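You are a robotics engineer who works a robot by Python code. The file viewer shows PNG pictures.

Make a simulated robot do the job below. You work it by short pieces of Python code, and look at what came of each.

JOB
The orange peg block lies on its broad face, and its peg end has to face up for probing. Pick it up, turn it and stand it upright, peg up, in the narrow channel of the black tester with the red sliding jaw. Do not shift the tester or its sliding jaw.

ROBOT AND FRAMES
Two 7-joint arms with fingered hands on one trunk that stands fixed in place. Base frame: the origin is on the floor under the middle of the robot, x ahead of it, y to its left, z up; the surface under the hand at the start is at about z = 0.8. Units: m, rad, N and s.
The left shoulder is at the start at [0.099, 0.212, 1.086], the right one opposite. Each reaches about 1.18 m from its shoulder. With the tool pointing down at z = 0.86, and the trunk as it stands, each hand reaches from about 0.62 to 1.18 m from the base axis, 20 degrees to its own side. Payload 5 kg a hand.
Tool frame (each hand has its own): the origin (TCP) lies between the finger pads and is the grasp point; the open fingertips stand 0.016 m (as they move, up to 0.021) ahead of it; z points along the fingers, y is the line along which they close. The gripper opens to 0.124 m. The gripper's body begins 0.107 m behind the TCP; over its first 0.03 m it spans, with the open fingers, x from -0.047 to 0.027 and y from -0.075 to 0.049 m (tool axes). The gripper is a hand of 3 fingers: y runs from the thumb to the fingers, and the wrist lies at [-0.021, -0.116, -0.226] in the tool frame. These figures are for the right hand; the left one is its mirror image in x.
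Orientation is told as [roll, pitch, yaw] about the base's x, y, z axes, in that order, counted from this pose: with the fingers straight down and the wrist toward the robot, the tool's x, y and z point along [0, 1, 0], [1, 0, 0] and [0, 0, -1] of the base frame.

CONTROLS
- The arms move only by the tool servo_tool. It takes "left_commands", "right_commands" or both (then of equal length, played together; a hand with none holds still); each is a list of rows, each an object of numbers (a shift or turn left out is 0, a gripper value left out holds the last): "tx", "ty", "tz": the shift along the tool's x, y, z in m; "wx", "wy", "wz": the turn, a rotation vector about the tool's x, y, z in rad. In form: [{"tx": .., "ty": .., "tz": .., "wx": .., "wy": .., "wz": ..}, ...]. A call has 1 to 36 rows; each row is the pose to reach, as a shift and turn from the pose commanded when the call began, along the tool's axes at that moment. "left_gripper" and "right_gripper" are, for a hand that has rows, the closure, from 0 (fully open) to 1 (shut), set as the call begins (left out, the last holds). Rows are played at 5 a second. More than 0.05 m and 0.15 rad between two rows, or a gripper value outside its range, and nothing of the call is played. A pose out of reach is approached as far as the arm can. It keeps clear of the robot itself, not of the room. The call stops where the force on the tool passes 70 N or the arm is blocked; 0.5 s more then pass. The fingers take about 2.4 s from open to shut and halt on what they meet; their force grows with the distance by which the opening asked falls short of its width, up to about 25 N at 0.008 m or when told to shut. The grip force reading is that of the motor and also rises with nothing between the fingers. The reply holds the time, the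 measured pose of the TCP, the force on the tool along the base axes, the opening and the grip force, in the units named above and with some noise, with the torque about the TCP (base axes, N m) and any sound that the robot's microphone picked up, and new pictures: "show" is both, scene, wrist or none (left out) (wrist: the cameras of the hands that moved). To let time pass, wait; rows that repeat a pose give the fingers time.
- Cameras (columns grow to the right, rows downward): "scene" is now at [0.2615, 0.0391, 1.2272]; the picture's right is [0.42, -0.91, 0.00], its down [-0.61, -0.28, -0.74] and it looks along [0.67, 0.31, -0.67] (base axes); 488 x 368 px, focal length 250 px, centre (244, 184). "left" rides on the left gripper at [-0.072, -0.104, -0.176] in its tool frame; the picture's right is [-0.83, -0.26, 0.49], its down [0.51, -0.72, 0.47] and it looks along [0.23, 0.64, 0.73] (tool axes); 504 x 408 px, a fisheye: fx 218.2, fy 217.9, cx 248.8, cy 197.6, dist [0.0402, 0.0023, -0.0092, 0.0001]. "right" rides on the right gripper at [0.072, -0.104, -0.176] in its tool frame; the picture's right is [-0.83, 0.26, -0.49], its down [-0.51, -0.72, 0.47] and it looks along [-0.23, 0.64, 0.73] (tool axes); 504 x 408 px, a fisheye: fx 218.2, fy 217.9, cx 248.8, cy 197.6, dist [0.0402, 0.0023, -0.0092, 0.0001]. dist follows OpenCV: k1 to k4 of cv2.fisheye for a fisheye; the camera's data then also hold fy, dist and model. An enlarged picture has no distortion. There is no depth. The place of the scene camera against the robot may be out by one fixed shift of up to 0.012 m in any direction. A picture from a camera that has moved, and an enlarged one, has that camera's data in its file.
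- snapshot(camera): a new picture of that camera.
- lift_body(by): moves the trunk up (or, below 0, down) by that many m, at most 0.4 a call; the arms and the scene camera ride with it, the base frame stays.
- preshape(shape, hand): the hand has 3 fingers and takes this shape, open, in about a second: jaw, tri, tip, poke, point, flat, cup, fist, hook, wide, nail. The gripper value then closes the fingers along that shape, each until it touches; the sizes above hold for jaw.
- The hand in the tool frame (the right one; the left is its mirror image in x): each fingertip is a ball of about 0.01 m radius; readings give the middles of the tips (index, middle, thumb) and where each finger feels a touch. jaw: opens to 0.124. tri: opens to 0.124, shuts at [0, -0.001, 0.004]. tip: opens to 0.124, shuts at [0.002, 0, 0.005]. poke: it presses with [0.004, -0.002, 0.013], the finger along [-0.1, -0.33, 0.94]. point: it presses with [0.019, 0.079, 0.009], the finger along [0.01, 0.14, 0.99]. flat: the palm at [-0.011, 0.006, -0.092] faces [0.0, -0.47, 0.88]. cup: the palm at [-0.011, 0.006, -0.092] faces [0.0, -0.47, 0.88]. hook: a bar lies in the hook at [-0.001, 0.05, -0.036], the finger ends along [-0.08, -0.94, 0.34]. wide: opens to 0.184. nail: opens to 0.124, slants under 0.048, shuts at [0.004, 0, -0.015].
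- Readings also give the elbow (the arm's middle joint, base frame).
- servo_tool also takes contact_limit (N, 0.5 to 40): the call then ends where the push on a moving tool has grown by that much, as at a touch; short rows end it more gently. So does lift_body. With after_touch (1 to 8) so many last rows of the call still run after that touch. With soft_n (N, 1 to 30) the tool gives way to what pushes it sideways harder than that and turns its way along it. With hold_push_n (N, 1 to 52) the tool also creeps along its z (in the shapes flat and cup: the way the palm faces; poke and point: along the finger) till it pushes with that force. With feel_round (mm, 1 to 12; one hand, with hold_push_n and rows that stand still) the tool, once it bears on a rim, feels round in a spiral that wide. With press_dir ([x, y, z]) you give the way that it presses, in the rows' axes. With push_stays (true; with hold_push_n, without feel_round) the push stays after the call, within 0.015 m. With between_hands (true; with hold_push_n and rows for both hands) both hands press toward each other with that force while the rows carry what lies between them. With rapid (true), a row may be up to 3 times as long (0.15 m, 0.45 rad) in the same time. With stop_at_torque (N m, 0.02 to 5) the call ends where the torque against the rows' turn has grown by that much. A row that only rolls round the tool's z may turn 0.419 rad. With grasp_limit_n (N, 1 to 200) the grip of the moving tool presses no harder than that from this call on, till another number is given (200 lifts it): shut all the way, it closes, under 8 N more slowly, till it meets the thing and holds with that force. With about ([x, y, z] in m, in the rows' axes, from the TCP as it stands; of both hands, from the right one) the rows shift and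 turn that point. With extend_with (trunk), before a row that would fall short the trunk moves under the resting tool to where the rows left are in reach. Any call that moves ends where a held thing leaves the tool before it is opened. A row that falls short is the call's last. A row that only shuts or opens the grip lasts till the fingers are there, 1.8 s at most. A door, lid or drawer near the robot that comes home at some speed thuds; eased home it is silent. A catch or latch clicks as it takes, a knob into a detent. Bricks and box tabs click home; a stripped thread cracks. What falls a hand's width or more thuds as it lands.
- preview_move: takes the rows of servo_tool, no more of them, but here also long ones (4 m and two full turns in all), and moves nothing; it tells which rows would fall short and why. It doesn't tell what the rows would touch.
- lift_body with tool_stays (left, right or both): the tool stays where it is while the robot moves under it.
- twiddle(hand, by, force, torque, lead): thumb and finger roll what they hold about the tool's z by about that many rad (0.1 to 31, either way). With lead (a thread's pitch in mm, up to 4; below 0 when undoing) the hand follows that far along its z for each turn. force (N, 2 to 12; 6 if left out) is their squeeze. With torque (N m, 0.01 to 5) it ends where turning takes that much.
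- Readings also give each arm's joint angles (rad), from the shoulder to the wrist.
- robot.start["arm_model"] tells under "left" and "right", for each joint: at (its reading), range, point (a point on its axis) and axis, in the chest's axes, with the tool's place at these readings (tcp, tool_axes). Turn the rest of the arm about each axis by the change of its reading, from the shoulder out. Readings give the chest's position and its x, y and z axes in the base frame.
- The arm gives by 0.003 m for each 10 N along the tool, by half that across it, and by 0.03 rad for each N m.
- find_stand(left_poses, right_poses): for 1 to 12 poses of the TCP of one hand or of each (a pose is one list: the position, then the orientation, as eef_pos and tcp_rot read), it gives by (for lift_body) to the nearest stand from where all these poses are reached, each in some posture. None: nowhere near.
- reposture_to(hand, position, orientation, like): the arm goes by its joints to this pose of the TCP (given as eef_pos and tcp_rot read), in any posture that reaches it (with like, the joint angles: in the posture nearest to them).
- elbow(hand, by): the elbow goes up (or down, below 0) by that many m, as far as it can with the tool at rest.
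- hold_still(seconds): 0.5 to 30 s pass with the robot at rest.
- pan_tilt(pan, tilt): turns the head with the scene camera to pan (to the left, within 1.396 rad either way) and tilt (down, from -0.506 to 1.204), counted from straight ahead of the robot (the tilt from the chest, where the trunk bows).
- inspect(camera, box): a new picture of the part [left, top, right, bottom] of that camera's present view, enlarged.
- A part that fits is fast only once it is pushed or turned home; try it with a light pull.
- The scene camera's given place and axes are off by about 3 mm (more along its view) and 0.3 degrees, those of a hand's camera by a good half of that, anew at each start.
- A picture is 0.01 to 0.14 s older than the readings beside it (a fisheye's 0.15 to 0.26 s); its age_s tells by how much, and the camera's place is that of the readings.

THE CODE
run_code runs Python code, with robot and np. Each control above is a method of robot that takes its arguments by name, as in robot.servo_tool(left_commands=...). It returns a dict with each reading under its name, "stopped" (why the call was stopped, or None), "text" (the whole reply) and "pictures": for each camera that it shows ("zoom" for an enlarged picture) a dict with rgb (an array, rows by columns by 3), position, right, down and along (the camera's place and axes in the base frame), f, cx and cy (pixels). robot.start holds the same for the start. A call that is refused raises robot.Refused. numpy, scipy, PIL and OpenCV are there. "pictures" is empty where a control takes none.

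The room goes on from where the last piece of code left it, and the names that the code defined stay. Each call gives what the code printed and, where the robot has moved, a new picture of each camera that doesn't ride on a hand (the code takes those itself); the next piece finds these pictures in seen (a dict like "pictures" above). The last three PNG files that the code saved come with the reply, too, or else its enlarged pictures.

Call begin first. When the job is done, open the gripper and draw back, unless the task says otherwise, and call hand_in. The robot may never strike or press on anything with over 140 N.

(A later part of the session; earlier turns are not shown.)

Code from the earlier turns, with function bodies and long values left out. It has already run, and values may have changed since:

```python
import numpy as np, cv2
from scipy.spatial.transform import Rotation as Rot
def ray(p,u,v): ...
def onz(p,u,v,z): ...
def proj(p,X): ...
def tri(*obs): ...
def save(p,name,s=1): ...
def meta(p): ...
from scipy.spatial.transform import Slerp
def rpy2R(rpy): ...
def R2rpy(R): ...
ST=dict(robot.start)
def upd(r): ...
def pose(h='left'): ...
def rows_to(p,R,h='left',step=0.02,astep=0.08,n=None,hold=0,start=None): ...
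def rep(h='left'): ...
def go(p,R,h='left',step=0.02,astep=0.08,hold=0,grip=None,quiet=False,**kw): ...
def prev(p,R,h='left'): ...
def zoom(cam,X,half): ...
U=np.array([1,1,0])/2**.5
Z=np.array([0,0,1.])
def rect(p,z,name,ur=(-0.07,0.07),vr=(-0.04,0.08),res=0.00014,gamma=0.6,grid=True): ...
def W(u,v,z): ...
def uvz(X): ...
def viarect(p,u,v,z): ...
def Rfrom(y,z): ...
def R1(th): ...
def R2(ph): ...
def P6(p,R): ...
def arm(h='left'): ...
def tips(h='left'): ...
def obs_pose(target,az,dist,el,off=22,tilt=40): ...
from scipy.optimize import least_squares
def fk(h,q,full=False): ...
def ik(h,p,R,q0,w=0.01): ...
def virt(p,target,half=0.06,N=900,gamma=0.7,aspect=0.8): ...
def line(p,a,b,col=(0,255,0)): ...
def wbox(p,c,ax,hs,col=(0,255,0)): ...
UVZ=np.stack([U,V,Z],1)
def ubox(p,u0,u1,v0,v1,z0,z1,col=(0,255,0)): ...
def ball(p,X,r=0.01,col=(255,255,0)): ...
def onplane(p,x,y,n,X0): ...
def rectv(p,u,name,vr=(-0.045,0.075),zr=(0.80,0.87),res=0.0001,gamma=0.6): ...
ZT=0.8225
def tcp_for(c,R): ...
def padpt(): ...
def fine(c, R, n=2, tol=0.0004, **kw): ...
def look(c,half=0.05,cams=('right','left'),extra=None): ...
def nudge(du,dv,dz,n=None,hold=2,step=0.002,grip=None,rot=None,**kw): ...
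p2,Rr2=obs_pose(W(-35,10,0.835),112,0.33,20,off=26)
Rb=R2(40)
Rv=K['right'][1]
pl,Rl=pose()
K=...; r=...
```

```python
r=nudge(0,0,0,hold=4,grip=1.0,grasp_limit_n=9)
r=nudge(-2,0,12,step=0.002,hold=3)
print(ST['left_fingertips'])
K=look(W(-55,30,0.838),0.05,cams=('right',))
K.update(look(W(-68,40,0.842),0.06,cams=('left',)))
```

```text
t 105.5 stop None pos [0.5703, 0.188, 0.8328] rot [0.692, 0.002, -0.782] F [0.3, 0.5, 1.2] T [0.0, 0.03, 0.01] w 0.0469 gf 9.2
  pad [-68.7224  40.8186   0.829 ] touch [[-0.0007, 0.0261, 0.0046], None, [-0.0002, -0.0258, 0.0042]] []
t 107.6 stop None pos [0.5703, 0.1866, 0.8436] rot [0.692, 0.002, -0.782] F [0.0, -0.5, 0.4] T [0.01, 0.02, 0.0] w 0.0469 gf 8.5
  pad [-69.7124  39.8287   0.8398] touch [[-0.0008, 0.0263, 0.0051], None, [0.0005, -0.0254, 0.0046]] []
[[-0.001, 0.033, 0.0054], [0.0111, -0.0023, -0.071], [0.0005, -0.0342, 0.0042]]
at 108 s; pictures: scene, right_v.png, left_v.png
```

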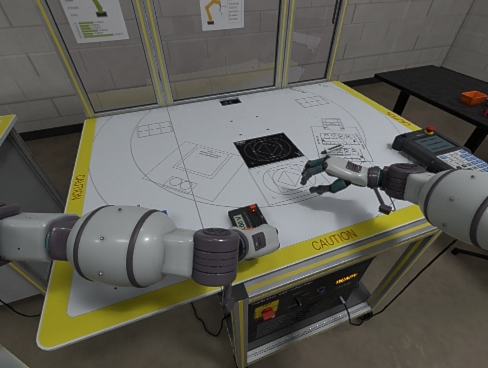

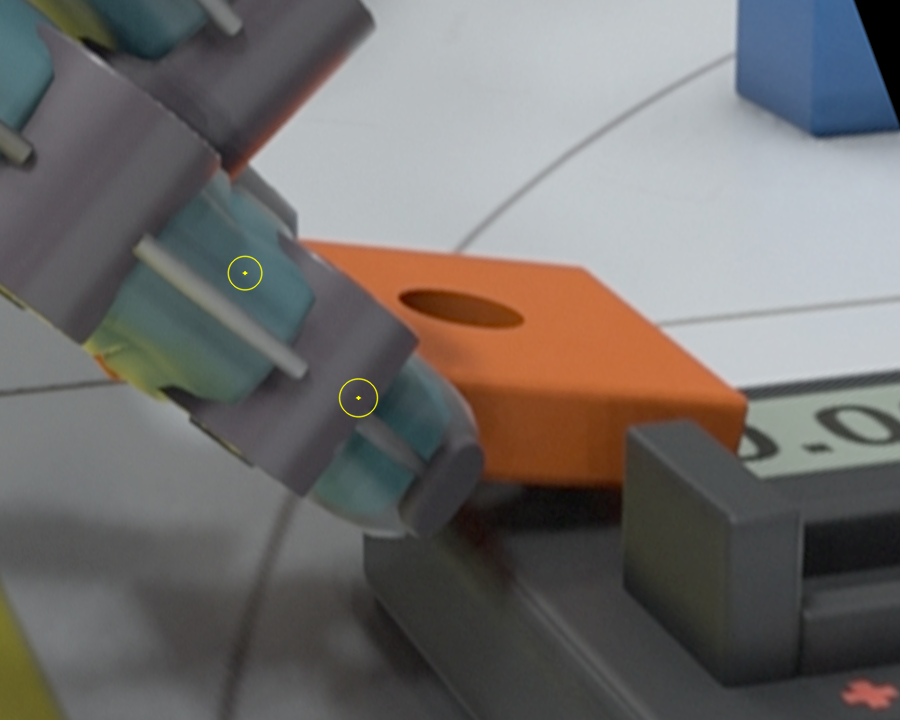

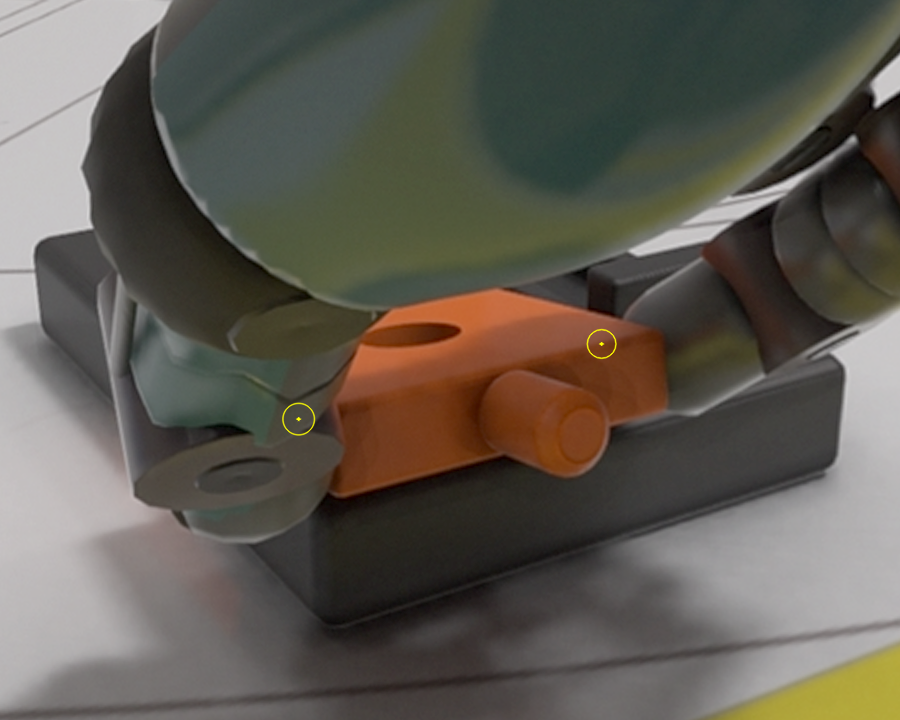

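```python
r=nudge(0,0,0,hold=2,grip=1.0,grasp_limit_n=12)
r=nudge(10,0,65,step=0.004,hold=3)
print(ST['left_fingertips']); arm()
K=look(padpt()+0.015*U-0.01*Z,0.055,cams=('right',))
K.update(look(padpt(),0.06,cams=('left',)))
```

```text
t 108.3 stop None pos [0.5702, 0.1865, 0.8436] rot [0.692, 0.002, -0.782] F [0.3, 0.1, -0.3] T [0.02, -0.04, 0.02] w 0.0439 gf 11.7
  pad [-69.8538  39.8287   0.8398] touch [[0.0007, 0.0262, 0.0051], None, [0.0005, -0.0259, 0.0033]] []
t 112.4 stop None pos [0.5763, 0.194, 0.9108] rot [0.692, 0.004, -0.782] F [0.1, 0.4, 0.2] T [0.01, -0.01, 0.02] w 0.0439 gf 12.1
  pad [-60.2372  40.8263   0.907 ] touch [[-0.0005, 0.026, 0.0055], None, [0.0009, -0.0261, 0.0037]] []
[[0.0004, 0.0326, 0.0046], [0.0111, -0.0023, -0.071], [0.0005, -0.0342, 0.0042]]
q [1.157, 1.021, -1.127, 2.459, 0.209, -1.382, 0.319] elbow [0.2612, 0.6035, 1.0633]
at 112 s; pictures: scene, right_v.png, left_v.png
```

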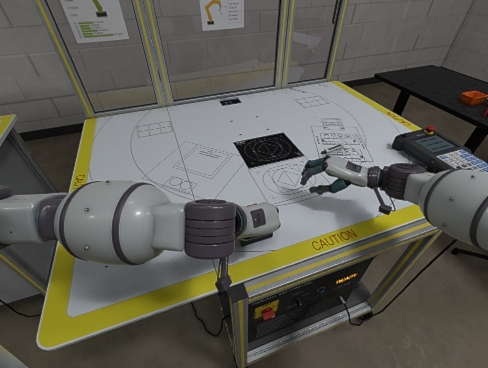

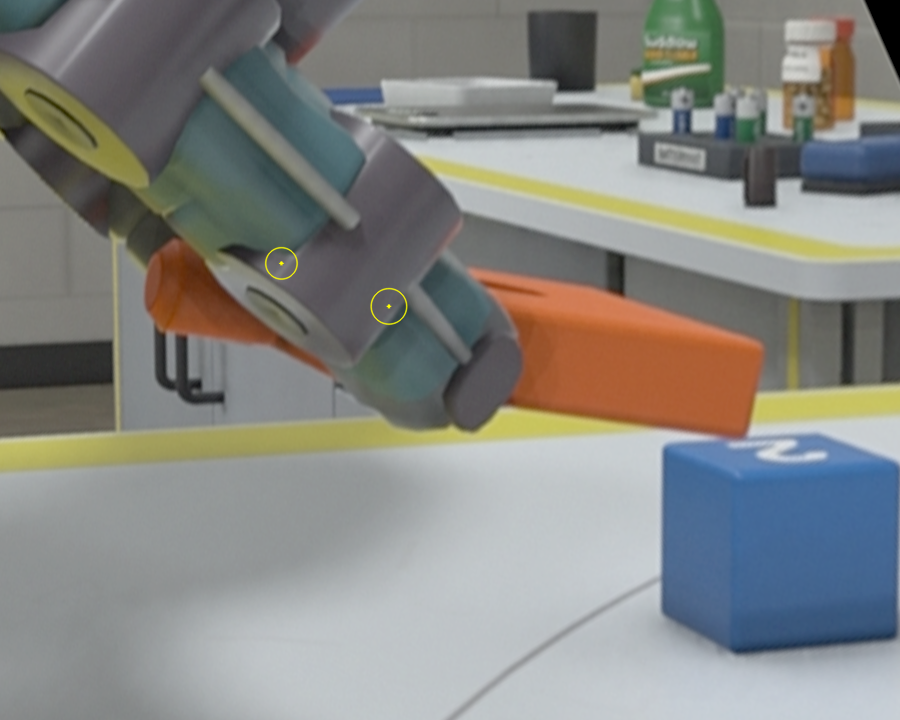

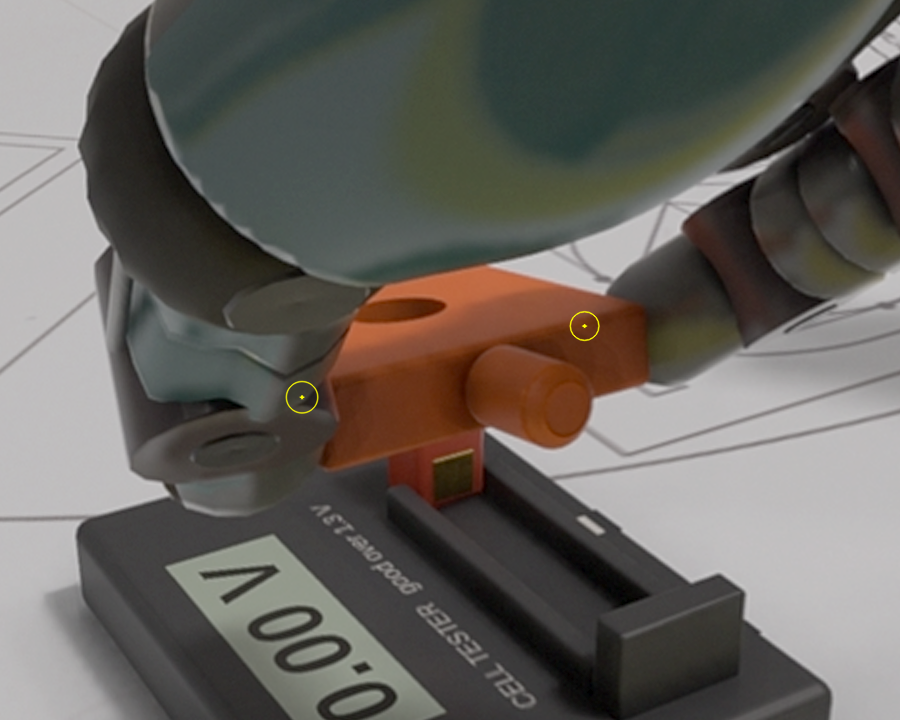

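```python
Rv=K['right'][1]; pl,Rl=pose()
a=onplane(Rv,510,404,Rl[:,1],pl+0.0255*Rl[:,1]); b=onplane(Rv,746,436,Rl[:,1],pl+0.0255*Rl[:,1]); c=onplane(Rv,763,346,Rl[:,1],pl+0.0255*Rl[:,1])
print(uvz(a),uvz(b),uvz(c),np.degrees(np.arctan2((a-b)[2],(b-a)@U)), 'in tool',Rl.T@((b+c)/2-padpt()))
Rc=R1(40)
pc=tcp_for(W(-5,40,0.925),Rc)
r=prev(pc,Rc)
if 'every row is in reach' in r['text']:
    go(pc,Rc,astep=0.06,hold=2); arm(); print(ST['left_fingertips'])
    K=look(padpt()-0.02*Z,0.055)
```

```text
[-46.8783  15.4169   0.8956] [-17.2666  15.5393   0.8901] [-15.2795  15.5037   0.9007] 10.39851893162643 in tool [0.0265 0.0255 0.0368]
every row is in reach
left fingertips at the last pose, as now bent (base frame): [[0.641, 0.257, 0.924], [0.575, 0.273, 0.974], [0.593, 0.211, 0.924]]
t 119.9 stop None pos [0.6148, 0.2362, 0.9266] rot [-0.699, -0.006, 0.777] F [0.8, -0.2, 0.9] T [-0.01, 0.0, 0.0] w 0.0447 gf 11.5
q [0.665, 1.054, -0.552, 2.41, 0.22, -1.299, 2.042] elbow [0.1524, 0.6202, 1.0232]
[[-0.0001, 0.0318, 0.0046], [0.0111, -0.0023, -0.071], [0.0009, -0.0348, 0.0028]]
at 120 s; pictures: scene, right_v.png, left_v.png
```

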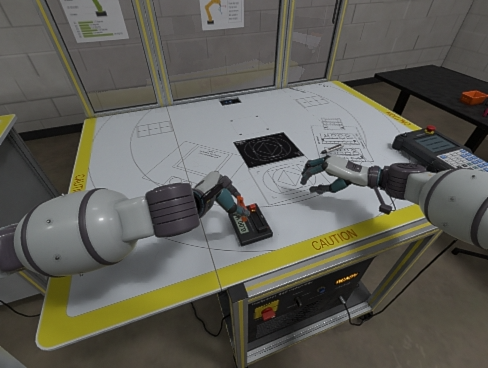

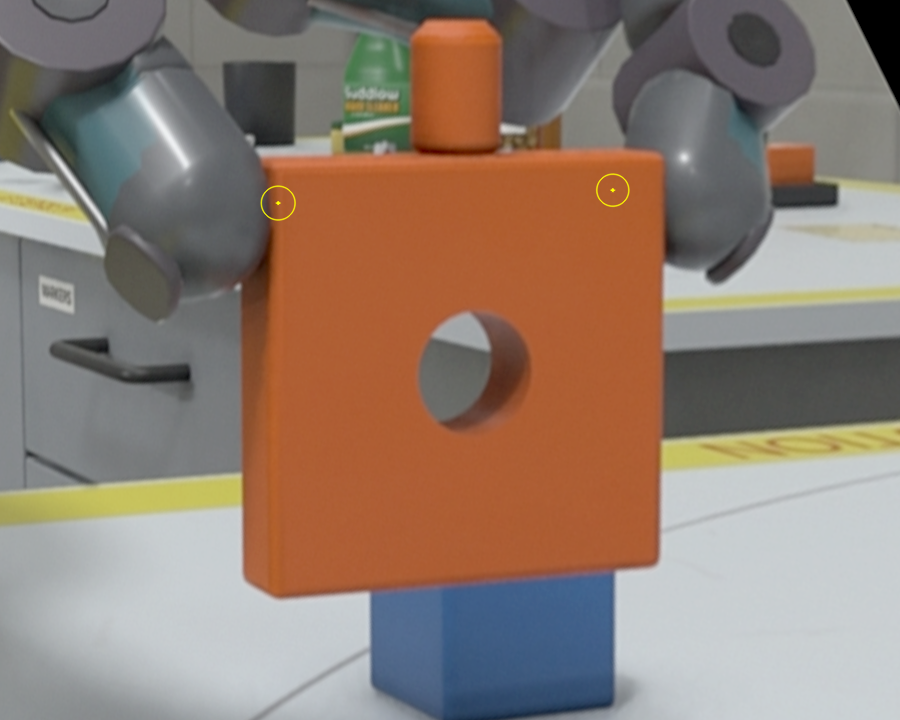

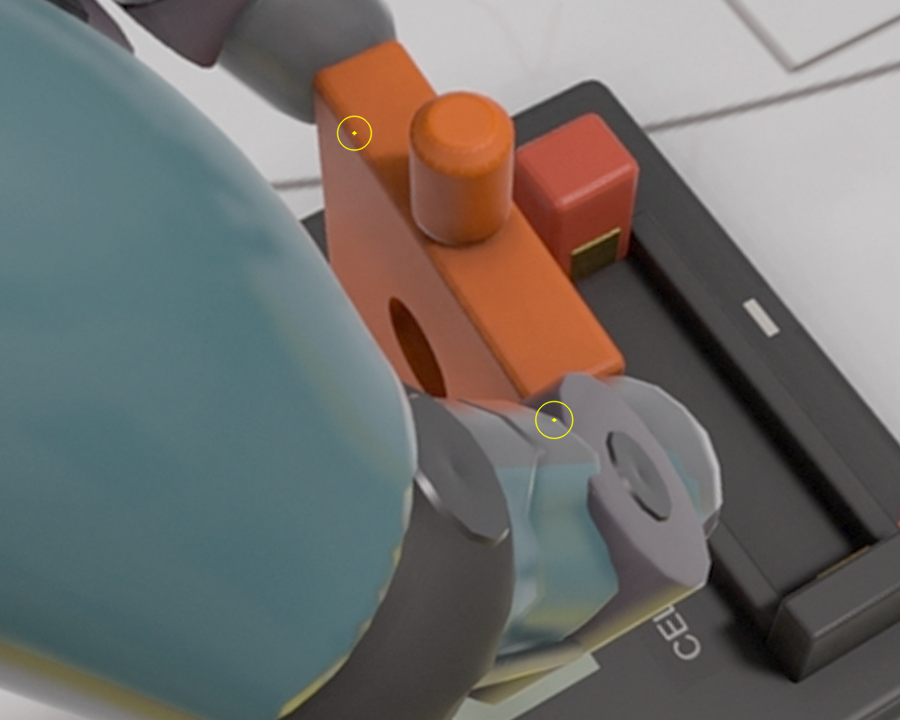

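```python
Rv=K['right'][1];Lv=K['left'][1]
def bp(a,b,c,Wd=0.051,H=0.051,T=0.0113): return np.array([a*Wd/2,b*T/2,c*H])
def fitblock(obs,x0,freeoff=True):
    def f(x):
        Rb_=Rot.from_rotvec(UVZ@x[3:6]).as_matrix()@UVZ; c=W(x[0],x[1],x[2]/1000); res=[]
        for j,(P,lst) in enumerate(obs):
            off=UVZ@x[6:9]/1000 if j==1 else 0
            for q,px in lst:
                if q=='peg': q3=np.array([0,0,x[9]/1000+0.0155])
                else: q3=bp(*q,Wd=x[9]/1000,H=x[9]/1000,T=x[10]/1000)
                res+=list(proj(P,c+Rb_@q3+off)[0]-px)
        res+=list(x[6:9]*0.5)+[(x[9]-51)*3,(x[10]-11.3)*2]
        return np.array(res)
    s=least_squares(f,np.r_[x0,0,0,0,0,0,0,51,11.3]); x=s.x
    print('bottom centre',x[:3],'rot about u,v,z (deg)',np.degrees(x[3:6]),'off',x[6:9],'dims',x[9:],'rms',np.sqrt(np.mean(s.fun**2)))
    return x
obs=[(Rv,[((-1,-1,1),(276,159)),((1,-1,1),(664,153)),((-1,-1,0),(279,599)),((1,-1,0),(660,566)),((-1,1,0),(244,583)),((0,-1,.5),(474,372)),('peg',(457,19))]),
     (Lv,[((1,1,1),(314,73)),((1,-1,1),(398,39)),((-1,-1,1),(626,365)),((-1,1,1),(528,402)),('peg',(463,122))])]
x=fitblock(obs,[-5,40,877]); print('pad',uvz(padpt()))
print('L-only', [uvz(onz(Lv,*xy,0.9265)) for xy in [(314,73),(398,39),(626,365),(528,402)]])
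```

```text
bottom centre [ -8.7355  33.4935 877.8189] rot about u,v,z (deg) [ 0.0553  0.09   -1.8381] off [4.2603 4.1244 2.002 ] dims [50.4183 11.1754] rms 2.353518792477562
pad [-6.368  40.199   0.9228]
L-only [array([23.7302, 40.9624,  0.9265]), array([23.1089, 29.8315,  0.9265]), array([-28.6738,  31.4081,   0.9265]), array([-27.1297,  42.9132,   0.9265])]
at 120 s; pictures: none, as the robot has not moved
```

```python
Rd=Rot.from_rotvec(Z*np.radians(1.5)).as_matrix()@pose()[1]
go(tcp_for(W(-4,-10.4,0.915),Rd),Rd,step=0.008)
fine(W(-4,-10.4,0.905),Rd,contact_limit=2); arm()
upd(robot.hold_still(seconds=0.5))
K=look(W(-4,-11,0.862),0.07,cams=('right',))
K.update(look(W(-4,-11,0.855),0.06,cams=('left',)))
```

```text
t 121.8 stop None pos [0.6523, 0.2026, 0.9194] rot [-0.699, -0.004, 0.803] F [-0.2, 0.1, 0.3] T [-0.01, 0.01, 0.01] w 0.0452 gf 12.9
t 123.7 stop None pos [0.6505, 0.2016, 0.9079] rot [-0.7, -0.004, 0.811] F [0.3, -1.0, -0.5] T [0.0, 0.0, -0.03] w 0.0452 gf 11.9
pad [-5.4884 -9.5129  0.9041]
q [0.75, 0.892, -0.63, 2.323, 0.143, -1.381, 2.002] elbow [0.1931, 0.5724, 0.969]
at 124 s; pictures: scene, right_v.png, left_v.png
```

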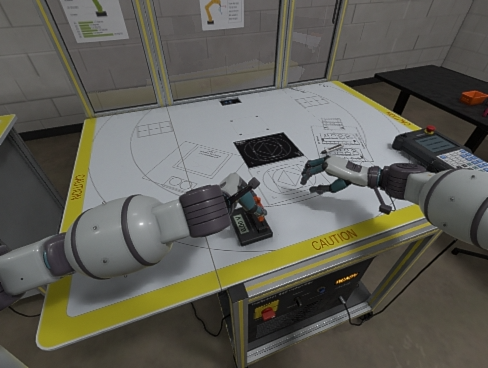

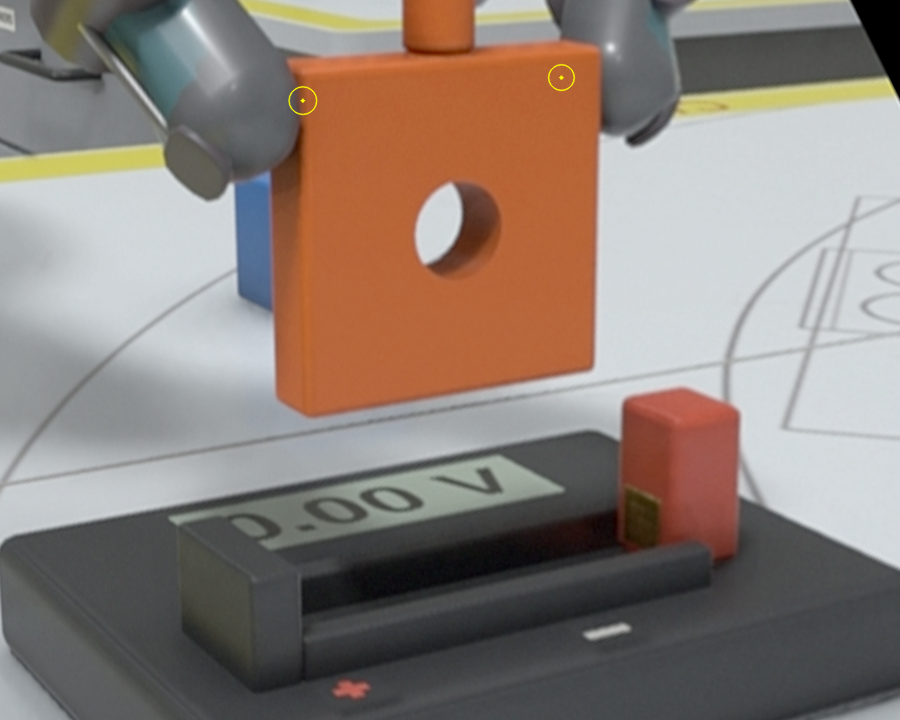

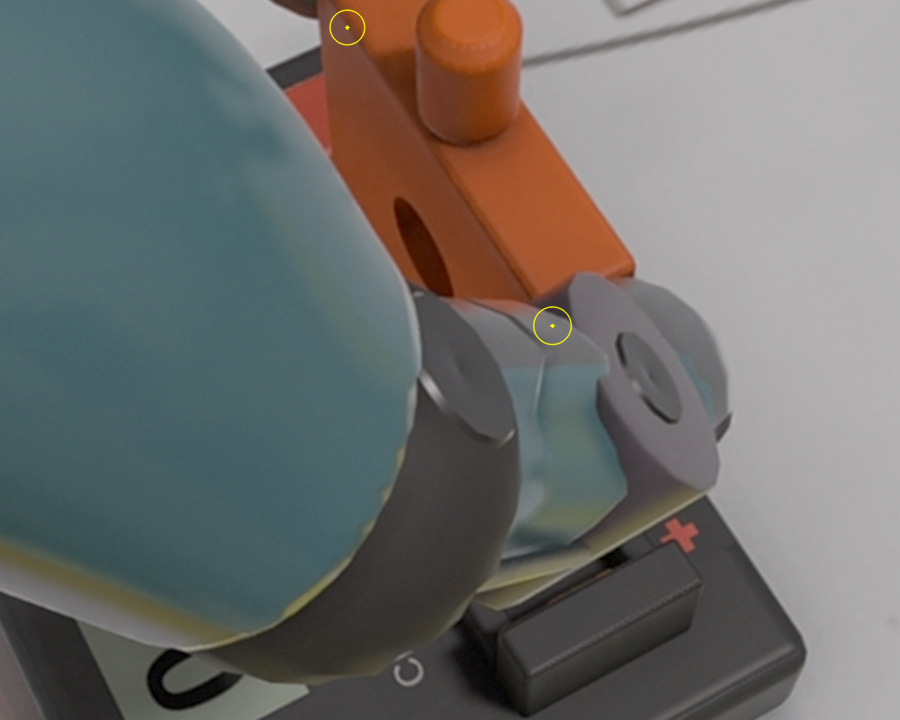

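```python
Kside=K
p3,Rr3=obs_pose(W(-4,-11,0.84),45,0.31,24)
print(p3,uvz(p3))
go(p2+Z*0.03,Rr2,'right',quiet=True)
pm=np.array([0.75,-0.02,0.93]); Rm=Slerp([0,1],Rot.from_matrix([Rr2,Rr3]))(0.5).as_matrix()
r=prev(pm,Rm,'right'); go(pm,Rm,'right')
r=prev(p3,Rr3,'right'); go(p3,Rr3,'right',hold=3); arm('right')
upd(robot.hold_still(seconds=0.8))
K=look(W(-4,-11,0.862),0.06,cams=('right',)); print(uvz(K['right'][1]['position']))
```

```text
[0.6603 0.0082 0.8981] [-135.4104 -149.9811    0.8981]
every row is in reach
right fingertips at the last pose, as now bent (base frame): [[0.755, 0.0, 0.94], [0.774, -0.013, 0.94], [0.743, -0.03, 0.917]]
t 126.9 stop None pos [0.7508, -0.019, 0.9343] rot [0.001, -0.692, 0.953] F [-0.4, -0.4, -0.4] T [0.05, 0.0, 0.03] w 0.0199 gf 0.0
every row is in reach
right fingertips at the last pose, as now bent (base frame): [[0.674, 0.023, 0.904], [0.683, 0.001, 0.904], [0.648, 0.003, 0.881]]
t 129.2 stop None pos [0.6619, 0.0082, 0.8963] rot [0.0, -0.697, 0.405] F [-0.9, 0.1, -1.0] T [0.01, 0.02, 0.0] w 0.0199 gf 0.1
q [1.127, 0.771, -1.25, 2.196, -0.342, -0.932, 1.306] elbow [0.3104, -0.52, 0.9865]
[-286.2368  -10.6066    0.964 ]
at 130 s; pictures: scene, right_v.png
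```

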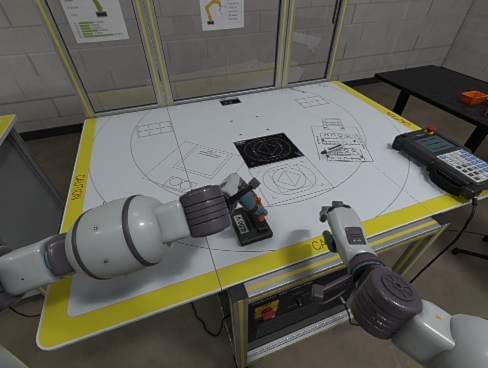

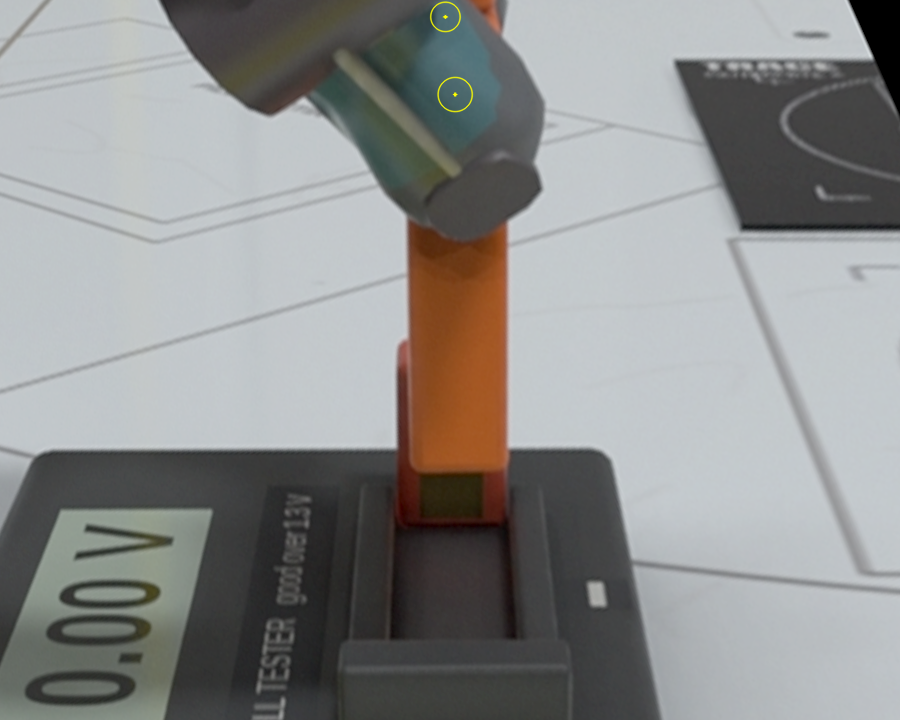

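```python
r=nudge(1.0,0.6,-25,step=0.002,hold=3,contact_limit=2)
upd(robot.hold_still(seconds=0.5))
K=look(W(-4,-11,0.852),0.05,cams=('right',))
Sz=zoom('scene',W(-4,-11,0.855),41); save(Sz,'Sz.png',2)
```

```text
t 133.4 stop None pos [0.6511, 0.2011, 0.8822] rot [-0.7, -0.004, 0.811] F [-0.2, 0.3, -0.9] T [0.01, -0.03, -0.01] w 0.046 gf 11.5
  pad [ -5.4177 -10.2907   0.8784] touch [[-0.0007, 0.0249, 0.0053], None, [-0.0007, -0.0263, 0.0042]] []
at 134 s; pictures: scene, right_v.png, Sz.png
```

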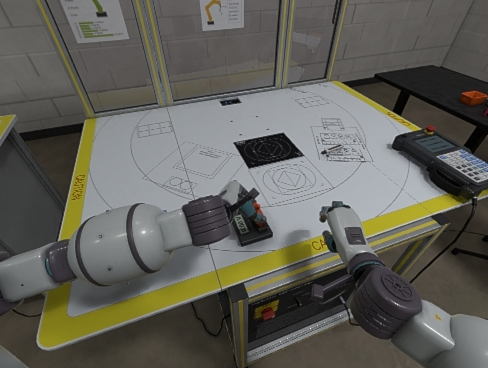

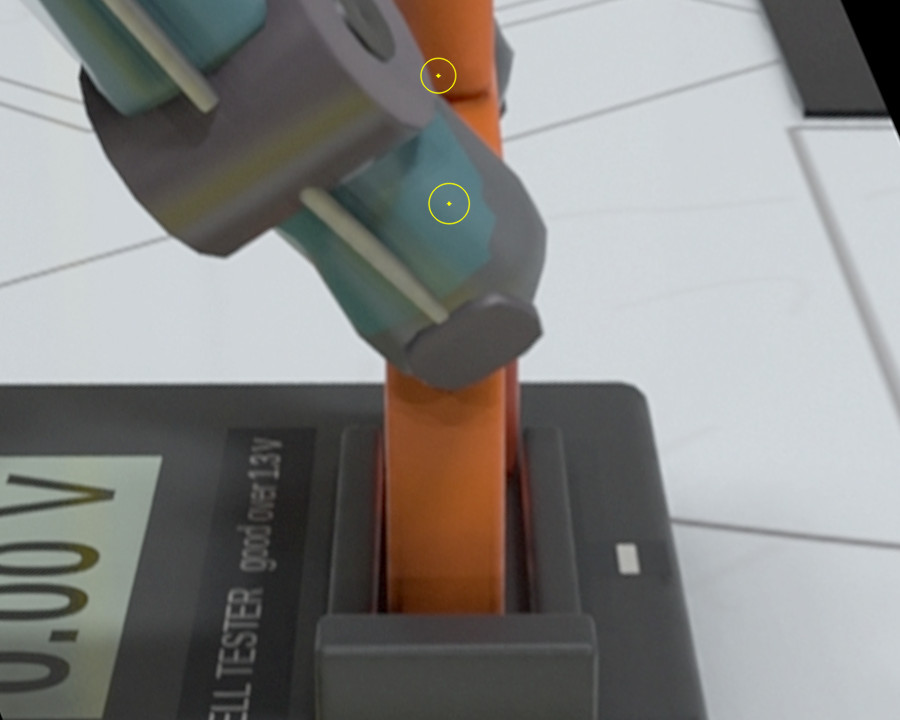

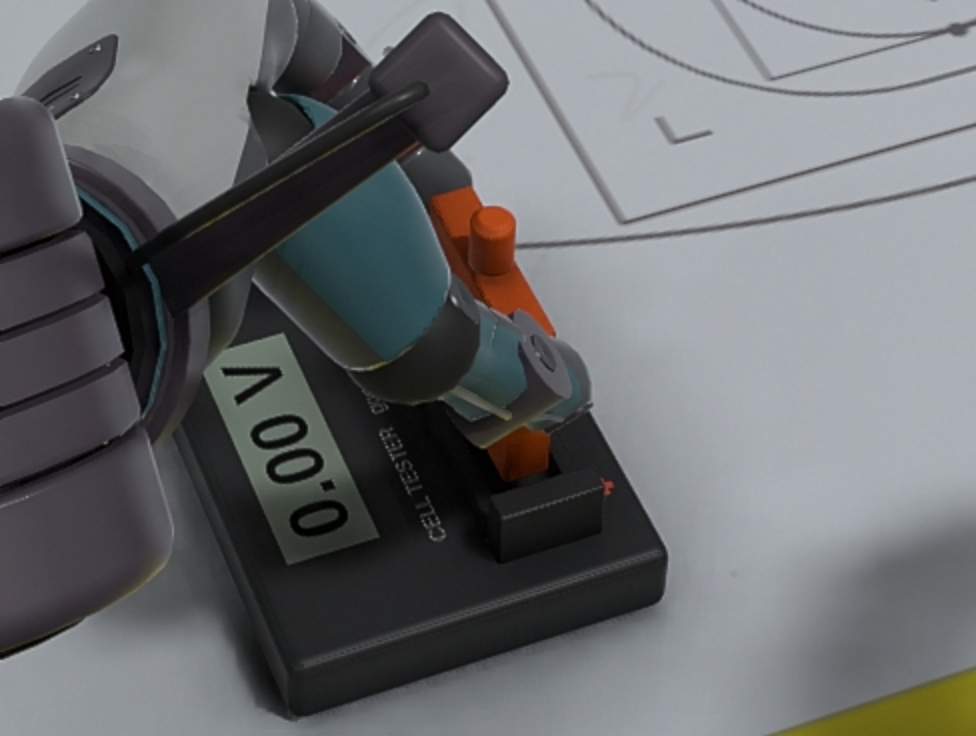

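```python
r=nudge(0.5,-0.6,-7,step=0.001,hold=2,contact_limit=2)
K=look(W(-4,-11,0.848),0.05,cams=('right',)); save(K['right'][1],'before.png')
if not ST['stopped']:
    r=nudge(0,0,-6.5,step=0.0005,hold=2,contact_limit=2)
r=upd(robot.hold_still(seconds=1.0)); rep(); print(uvz(padpt()),r.get('left_touch'))
K=look(W(-4,-11,0.848),0.05,cams=('right',))
```

```text
t 136.1 stop None pos [0.6519, 0.2017, 0.8752] rot [-0.7, -0.004, 0.811] F [-0.5, -0.1, -0.6] T [-0.03, 0.0, -0.02] w 0.046 gf 12.2
  pad [ -4.4277 -10.4321   0.8714] touch [[0.0005, 0.0254, 0.0052], None, [-0.0007, -0.027, 0.0038]] []
t 139.4 stop stopped in row 14 (left hand): the force on the tool changed by as much as was asked; the commanded pose now lies on the row's line, as far along as the tool got pos [0.6531, 0.2005, 0.8713] rot [-0.7, -0.006, 0.811] F [-0.2, 0.5, 0.8] T [0.0, -0.03, 0.0] w 0.0461 gf 11.7
  pad [ -4.4201 -12.129    0.8675] touch [[-0.0007, 0.0253, 0.0053], None, [0.0006, -0.0266, 0.0039]] []
t 140.4 stop None pos [0.6531, 0.2005, 0.8713] rot [-0.7, -0.006, 0.811] F [-0.6, 0.2, 0.2] T [-0.02, 0.04, -0.03] w 0.0461 gf 12.1
[ -4.4201 -12.129    0.8675] [[0.0005, 0.0254, 0.0045], None, [0.0008, -0.027, 0.0036]]
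at 140 s; pictures: scene, before.png, right_v.png
```

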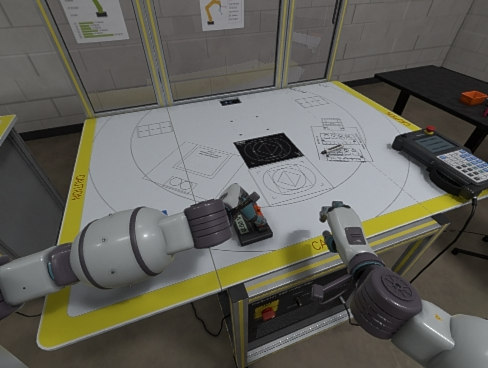

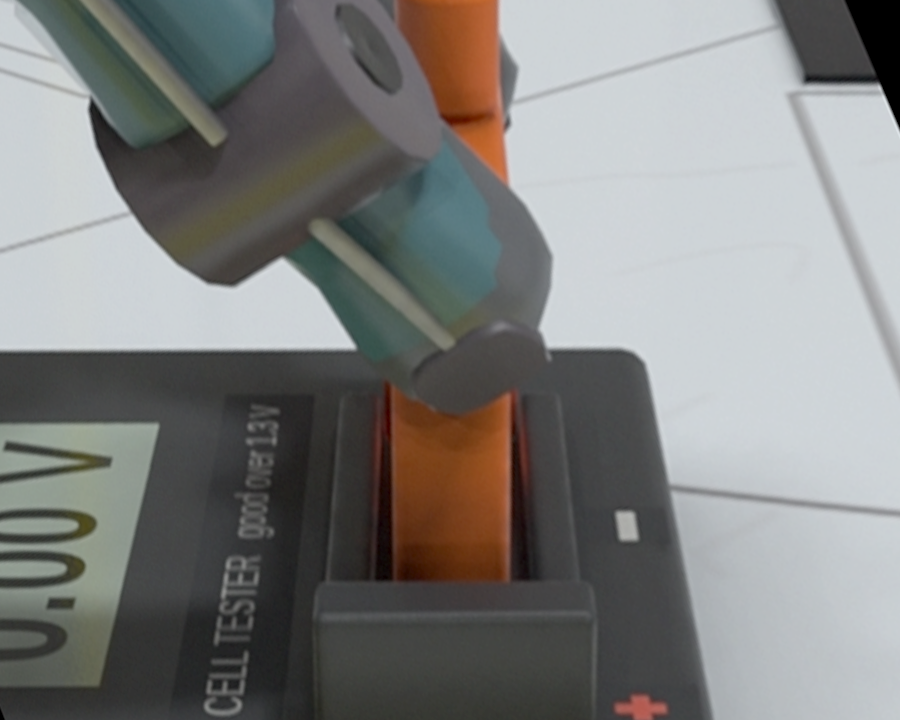

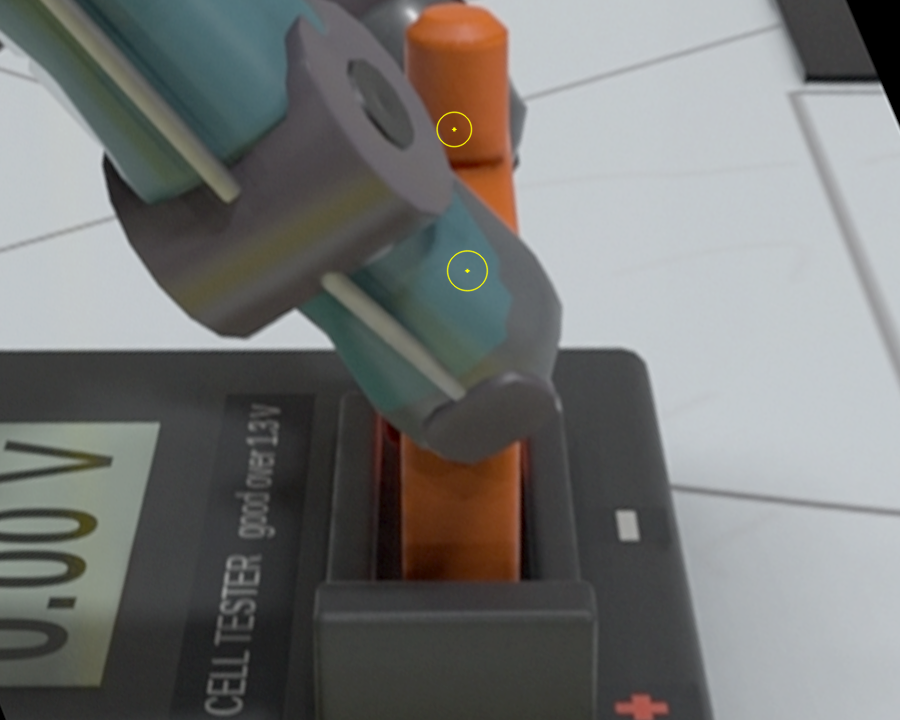

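```python
r=nudge(0,0.2,-0.8,n=2,hold=3,contact_limit=2.5)
r=upd(robot.hold_still(seconds=0.8)); rep()
r=nudge(0,0,0,hold=5,grip=1.0,grasp_limit_n=3)
K=look(W(-4,-11,0.848),0.05,cams=('right',)); save(K['right'][1],'before.png')
r=nudge(0,0,0,hold=8,grip=0.48)
upd(robot.hold_still(seconds=0.8)); print(ST['left_fingertips'])
K=look(W(-4,-11,0.848),0.05,cams=('right',))
K.update(look(W(-4,-11,0.865),0.05,cams=('left',)))
```

```text
t 141.5 stop None pos [0.653, 0.2006, 0.8711] rot [-0.7, -0.006, 0.811] F [-0.1, -1.6, 2.7] T [0.02, -0.06, 0.03] w 0.0461 gf 12.3
  pad [ -4.4201 -11.9876   0.8673] touch [[0.0002, 0.0252, 0.0045], None, [-0.0003, -0.0276, 0.0041]] []
t 142.3 stop None pos [0.653, 0.2007, 0.871] rot [-0.7, -0.006, 0.811] F [0.4, 0.7, 2.4] T [0.06, -0.04, -0.04] w 0.0457 gf 11.8
t 144.0 stop None pos [0.6528, 0.2005, 0.8712] rot [-0.7, -0.006, 0.811] F [-0.9, -0.6, 2.5] T [0.03, -0.01, -0.01] w 0.0461 gf 3.6
  pad [ -4.6322 -11.9169   0.8674] touch [[0.0002, 0.0252, 0.0037], None, [0.0004, -0.0266, 0.004]] []
t 146.9 stop None pos [0.654, 0.201, 0.8697] rot [-0.7, -0.004, 0.811] F [0.3, -0.6, -0.3] T [0.03, 0.01, 0.03] w 0.0652 gf 0.1
  pad [ -3.4378 -12.412    0.8659] touch None []
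[[-0.0001, 0.0426, 0.0052], [0.0133, -0.0039, -0.0568], [0.0, -0.0437, 0.0042]]
at 148 s; pictures: scene, before.png, right_v.png, left_v.png
```

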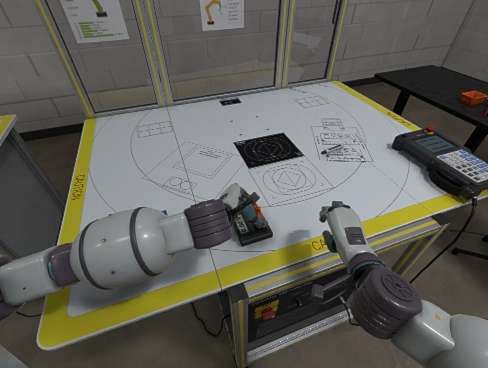

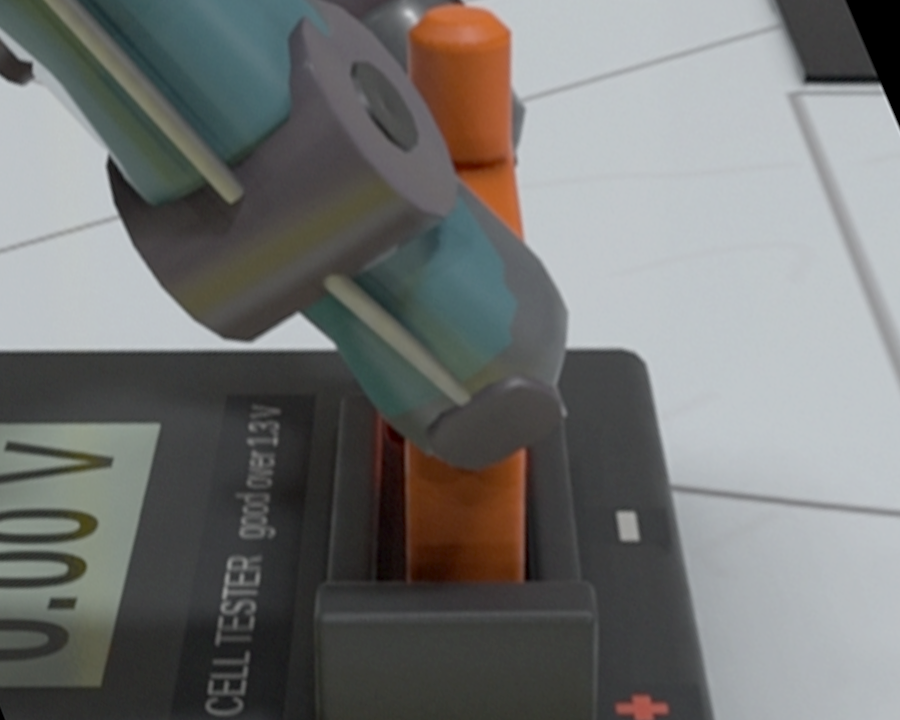

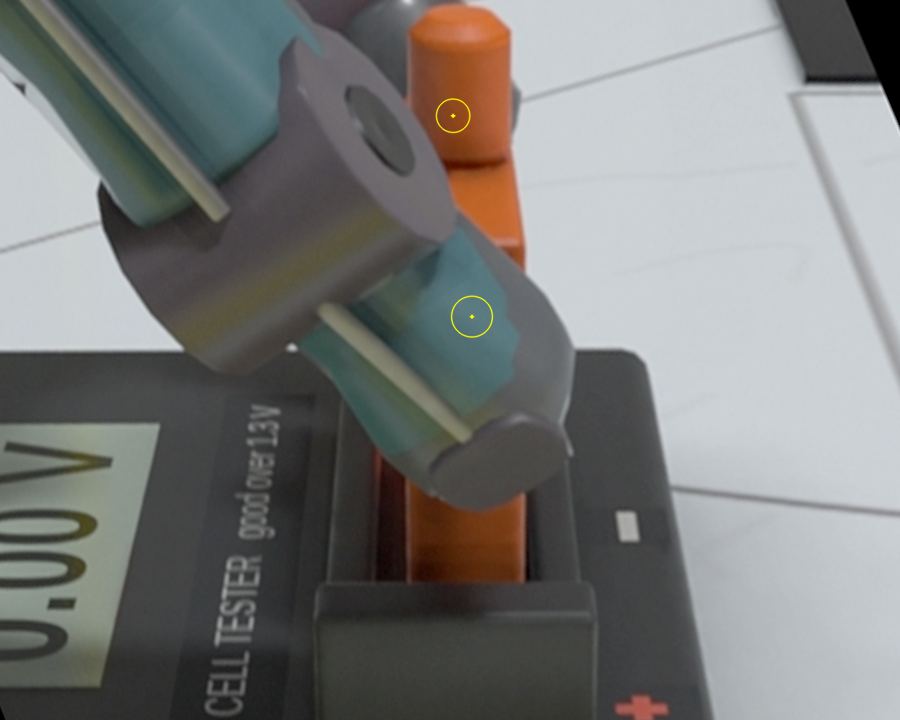

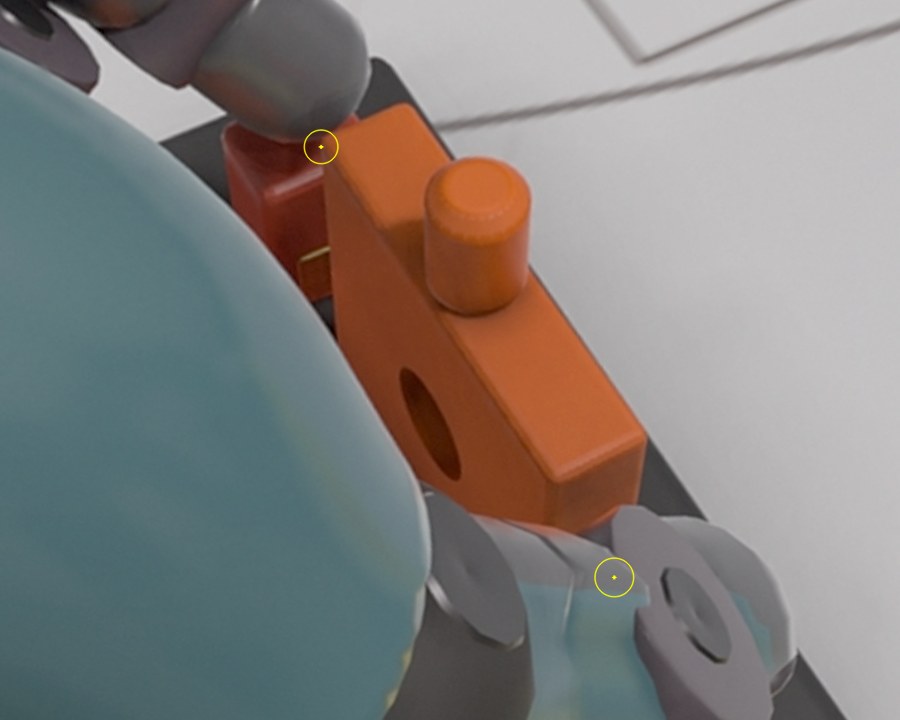

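```python
r=nudge(0,22,32,step=0.003,hold=0,contact_limit=3)
r=nudge(0,60,70,step=0.012,hold=2)
r=nudge(0,0,0,hold=6,grip=0.0,grasp_limit_n=200)
upd(robot.hold_still(seconds=2))
Kend=look(W(-4,-11,0.848),0.06,cams=('right',))
Kend.update(look(W(0,0,0.84),0.07,cams=('left',)))
Sz=zoom('scene',W(0,5,0.84),41); save(Sz,'Sz.png',2)
```

```text
t 150.8 stop None pos [0.6364, 0.2157, 0.9026] rot [-0.7, -0.004, 0.811] F [0.1, -0.6, 0.1] T [0.01, -0.01, 0.0] w 0.0652 gf 0.0
  pad [-5.4884 10.4275  0.8988] touch None []
t 152.9 stop None pos [0.5937, 0.2583, 0.9731] rot [-0.7, -0.004, 0.811] F [0.0, 0.6, -0.6] T [-0.01, 0.01, -0.01] w 0.0652 gf 0.0
  pad [-5.5591 70.7437  0.9693] touch None []
t 159.3 stop None pos [0.5937, 0.2582, 0.9731] rot [-0.7, -0.004, 0.811] F [-0.5, 1.1, 0.2] T [0.0, 0.02, 0.0] w 0.1179 gf 0.1
  pad [-5.6298 70.673   0.9693] touch None []
at 161 s; pictures: scene, right_v.png, left_v.png, Sz.png
```

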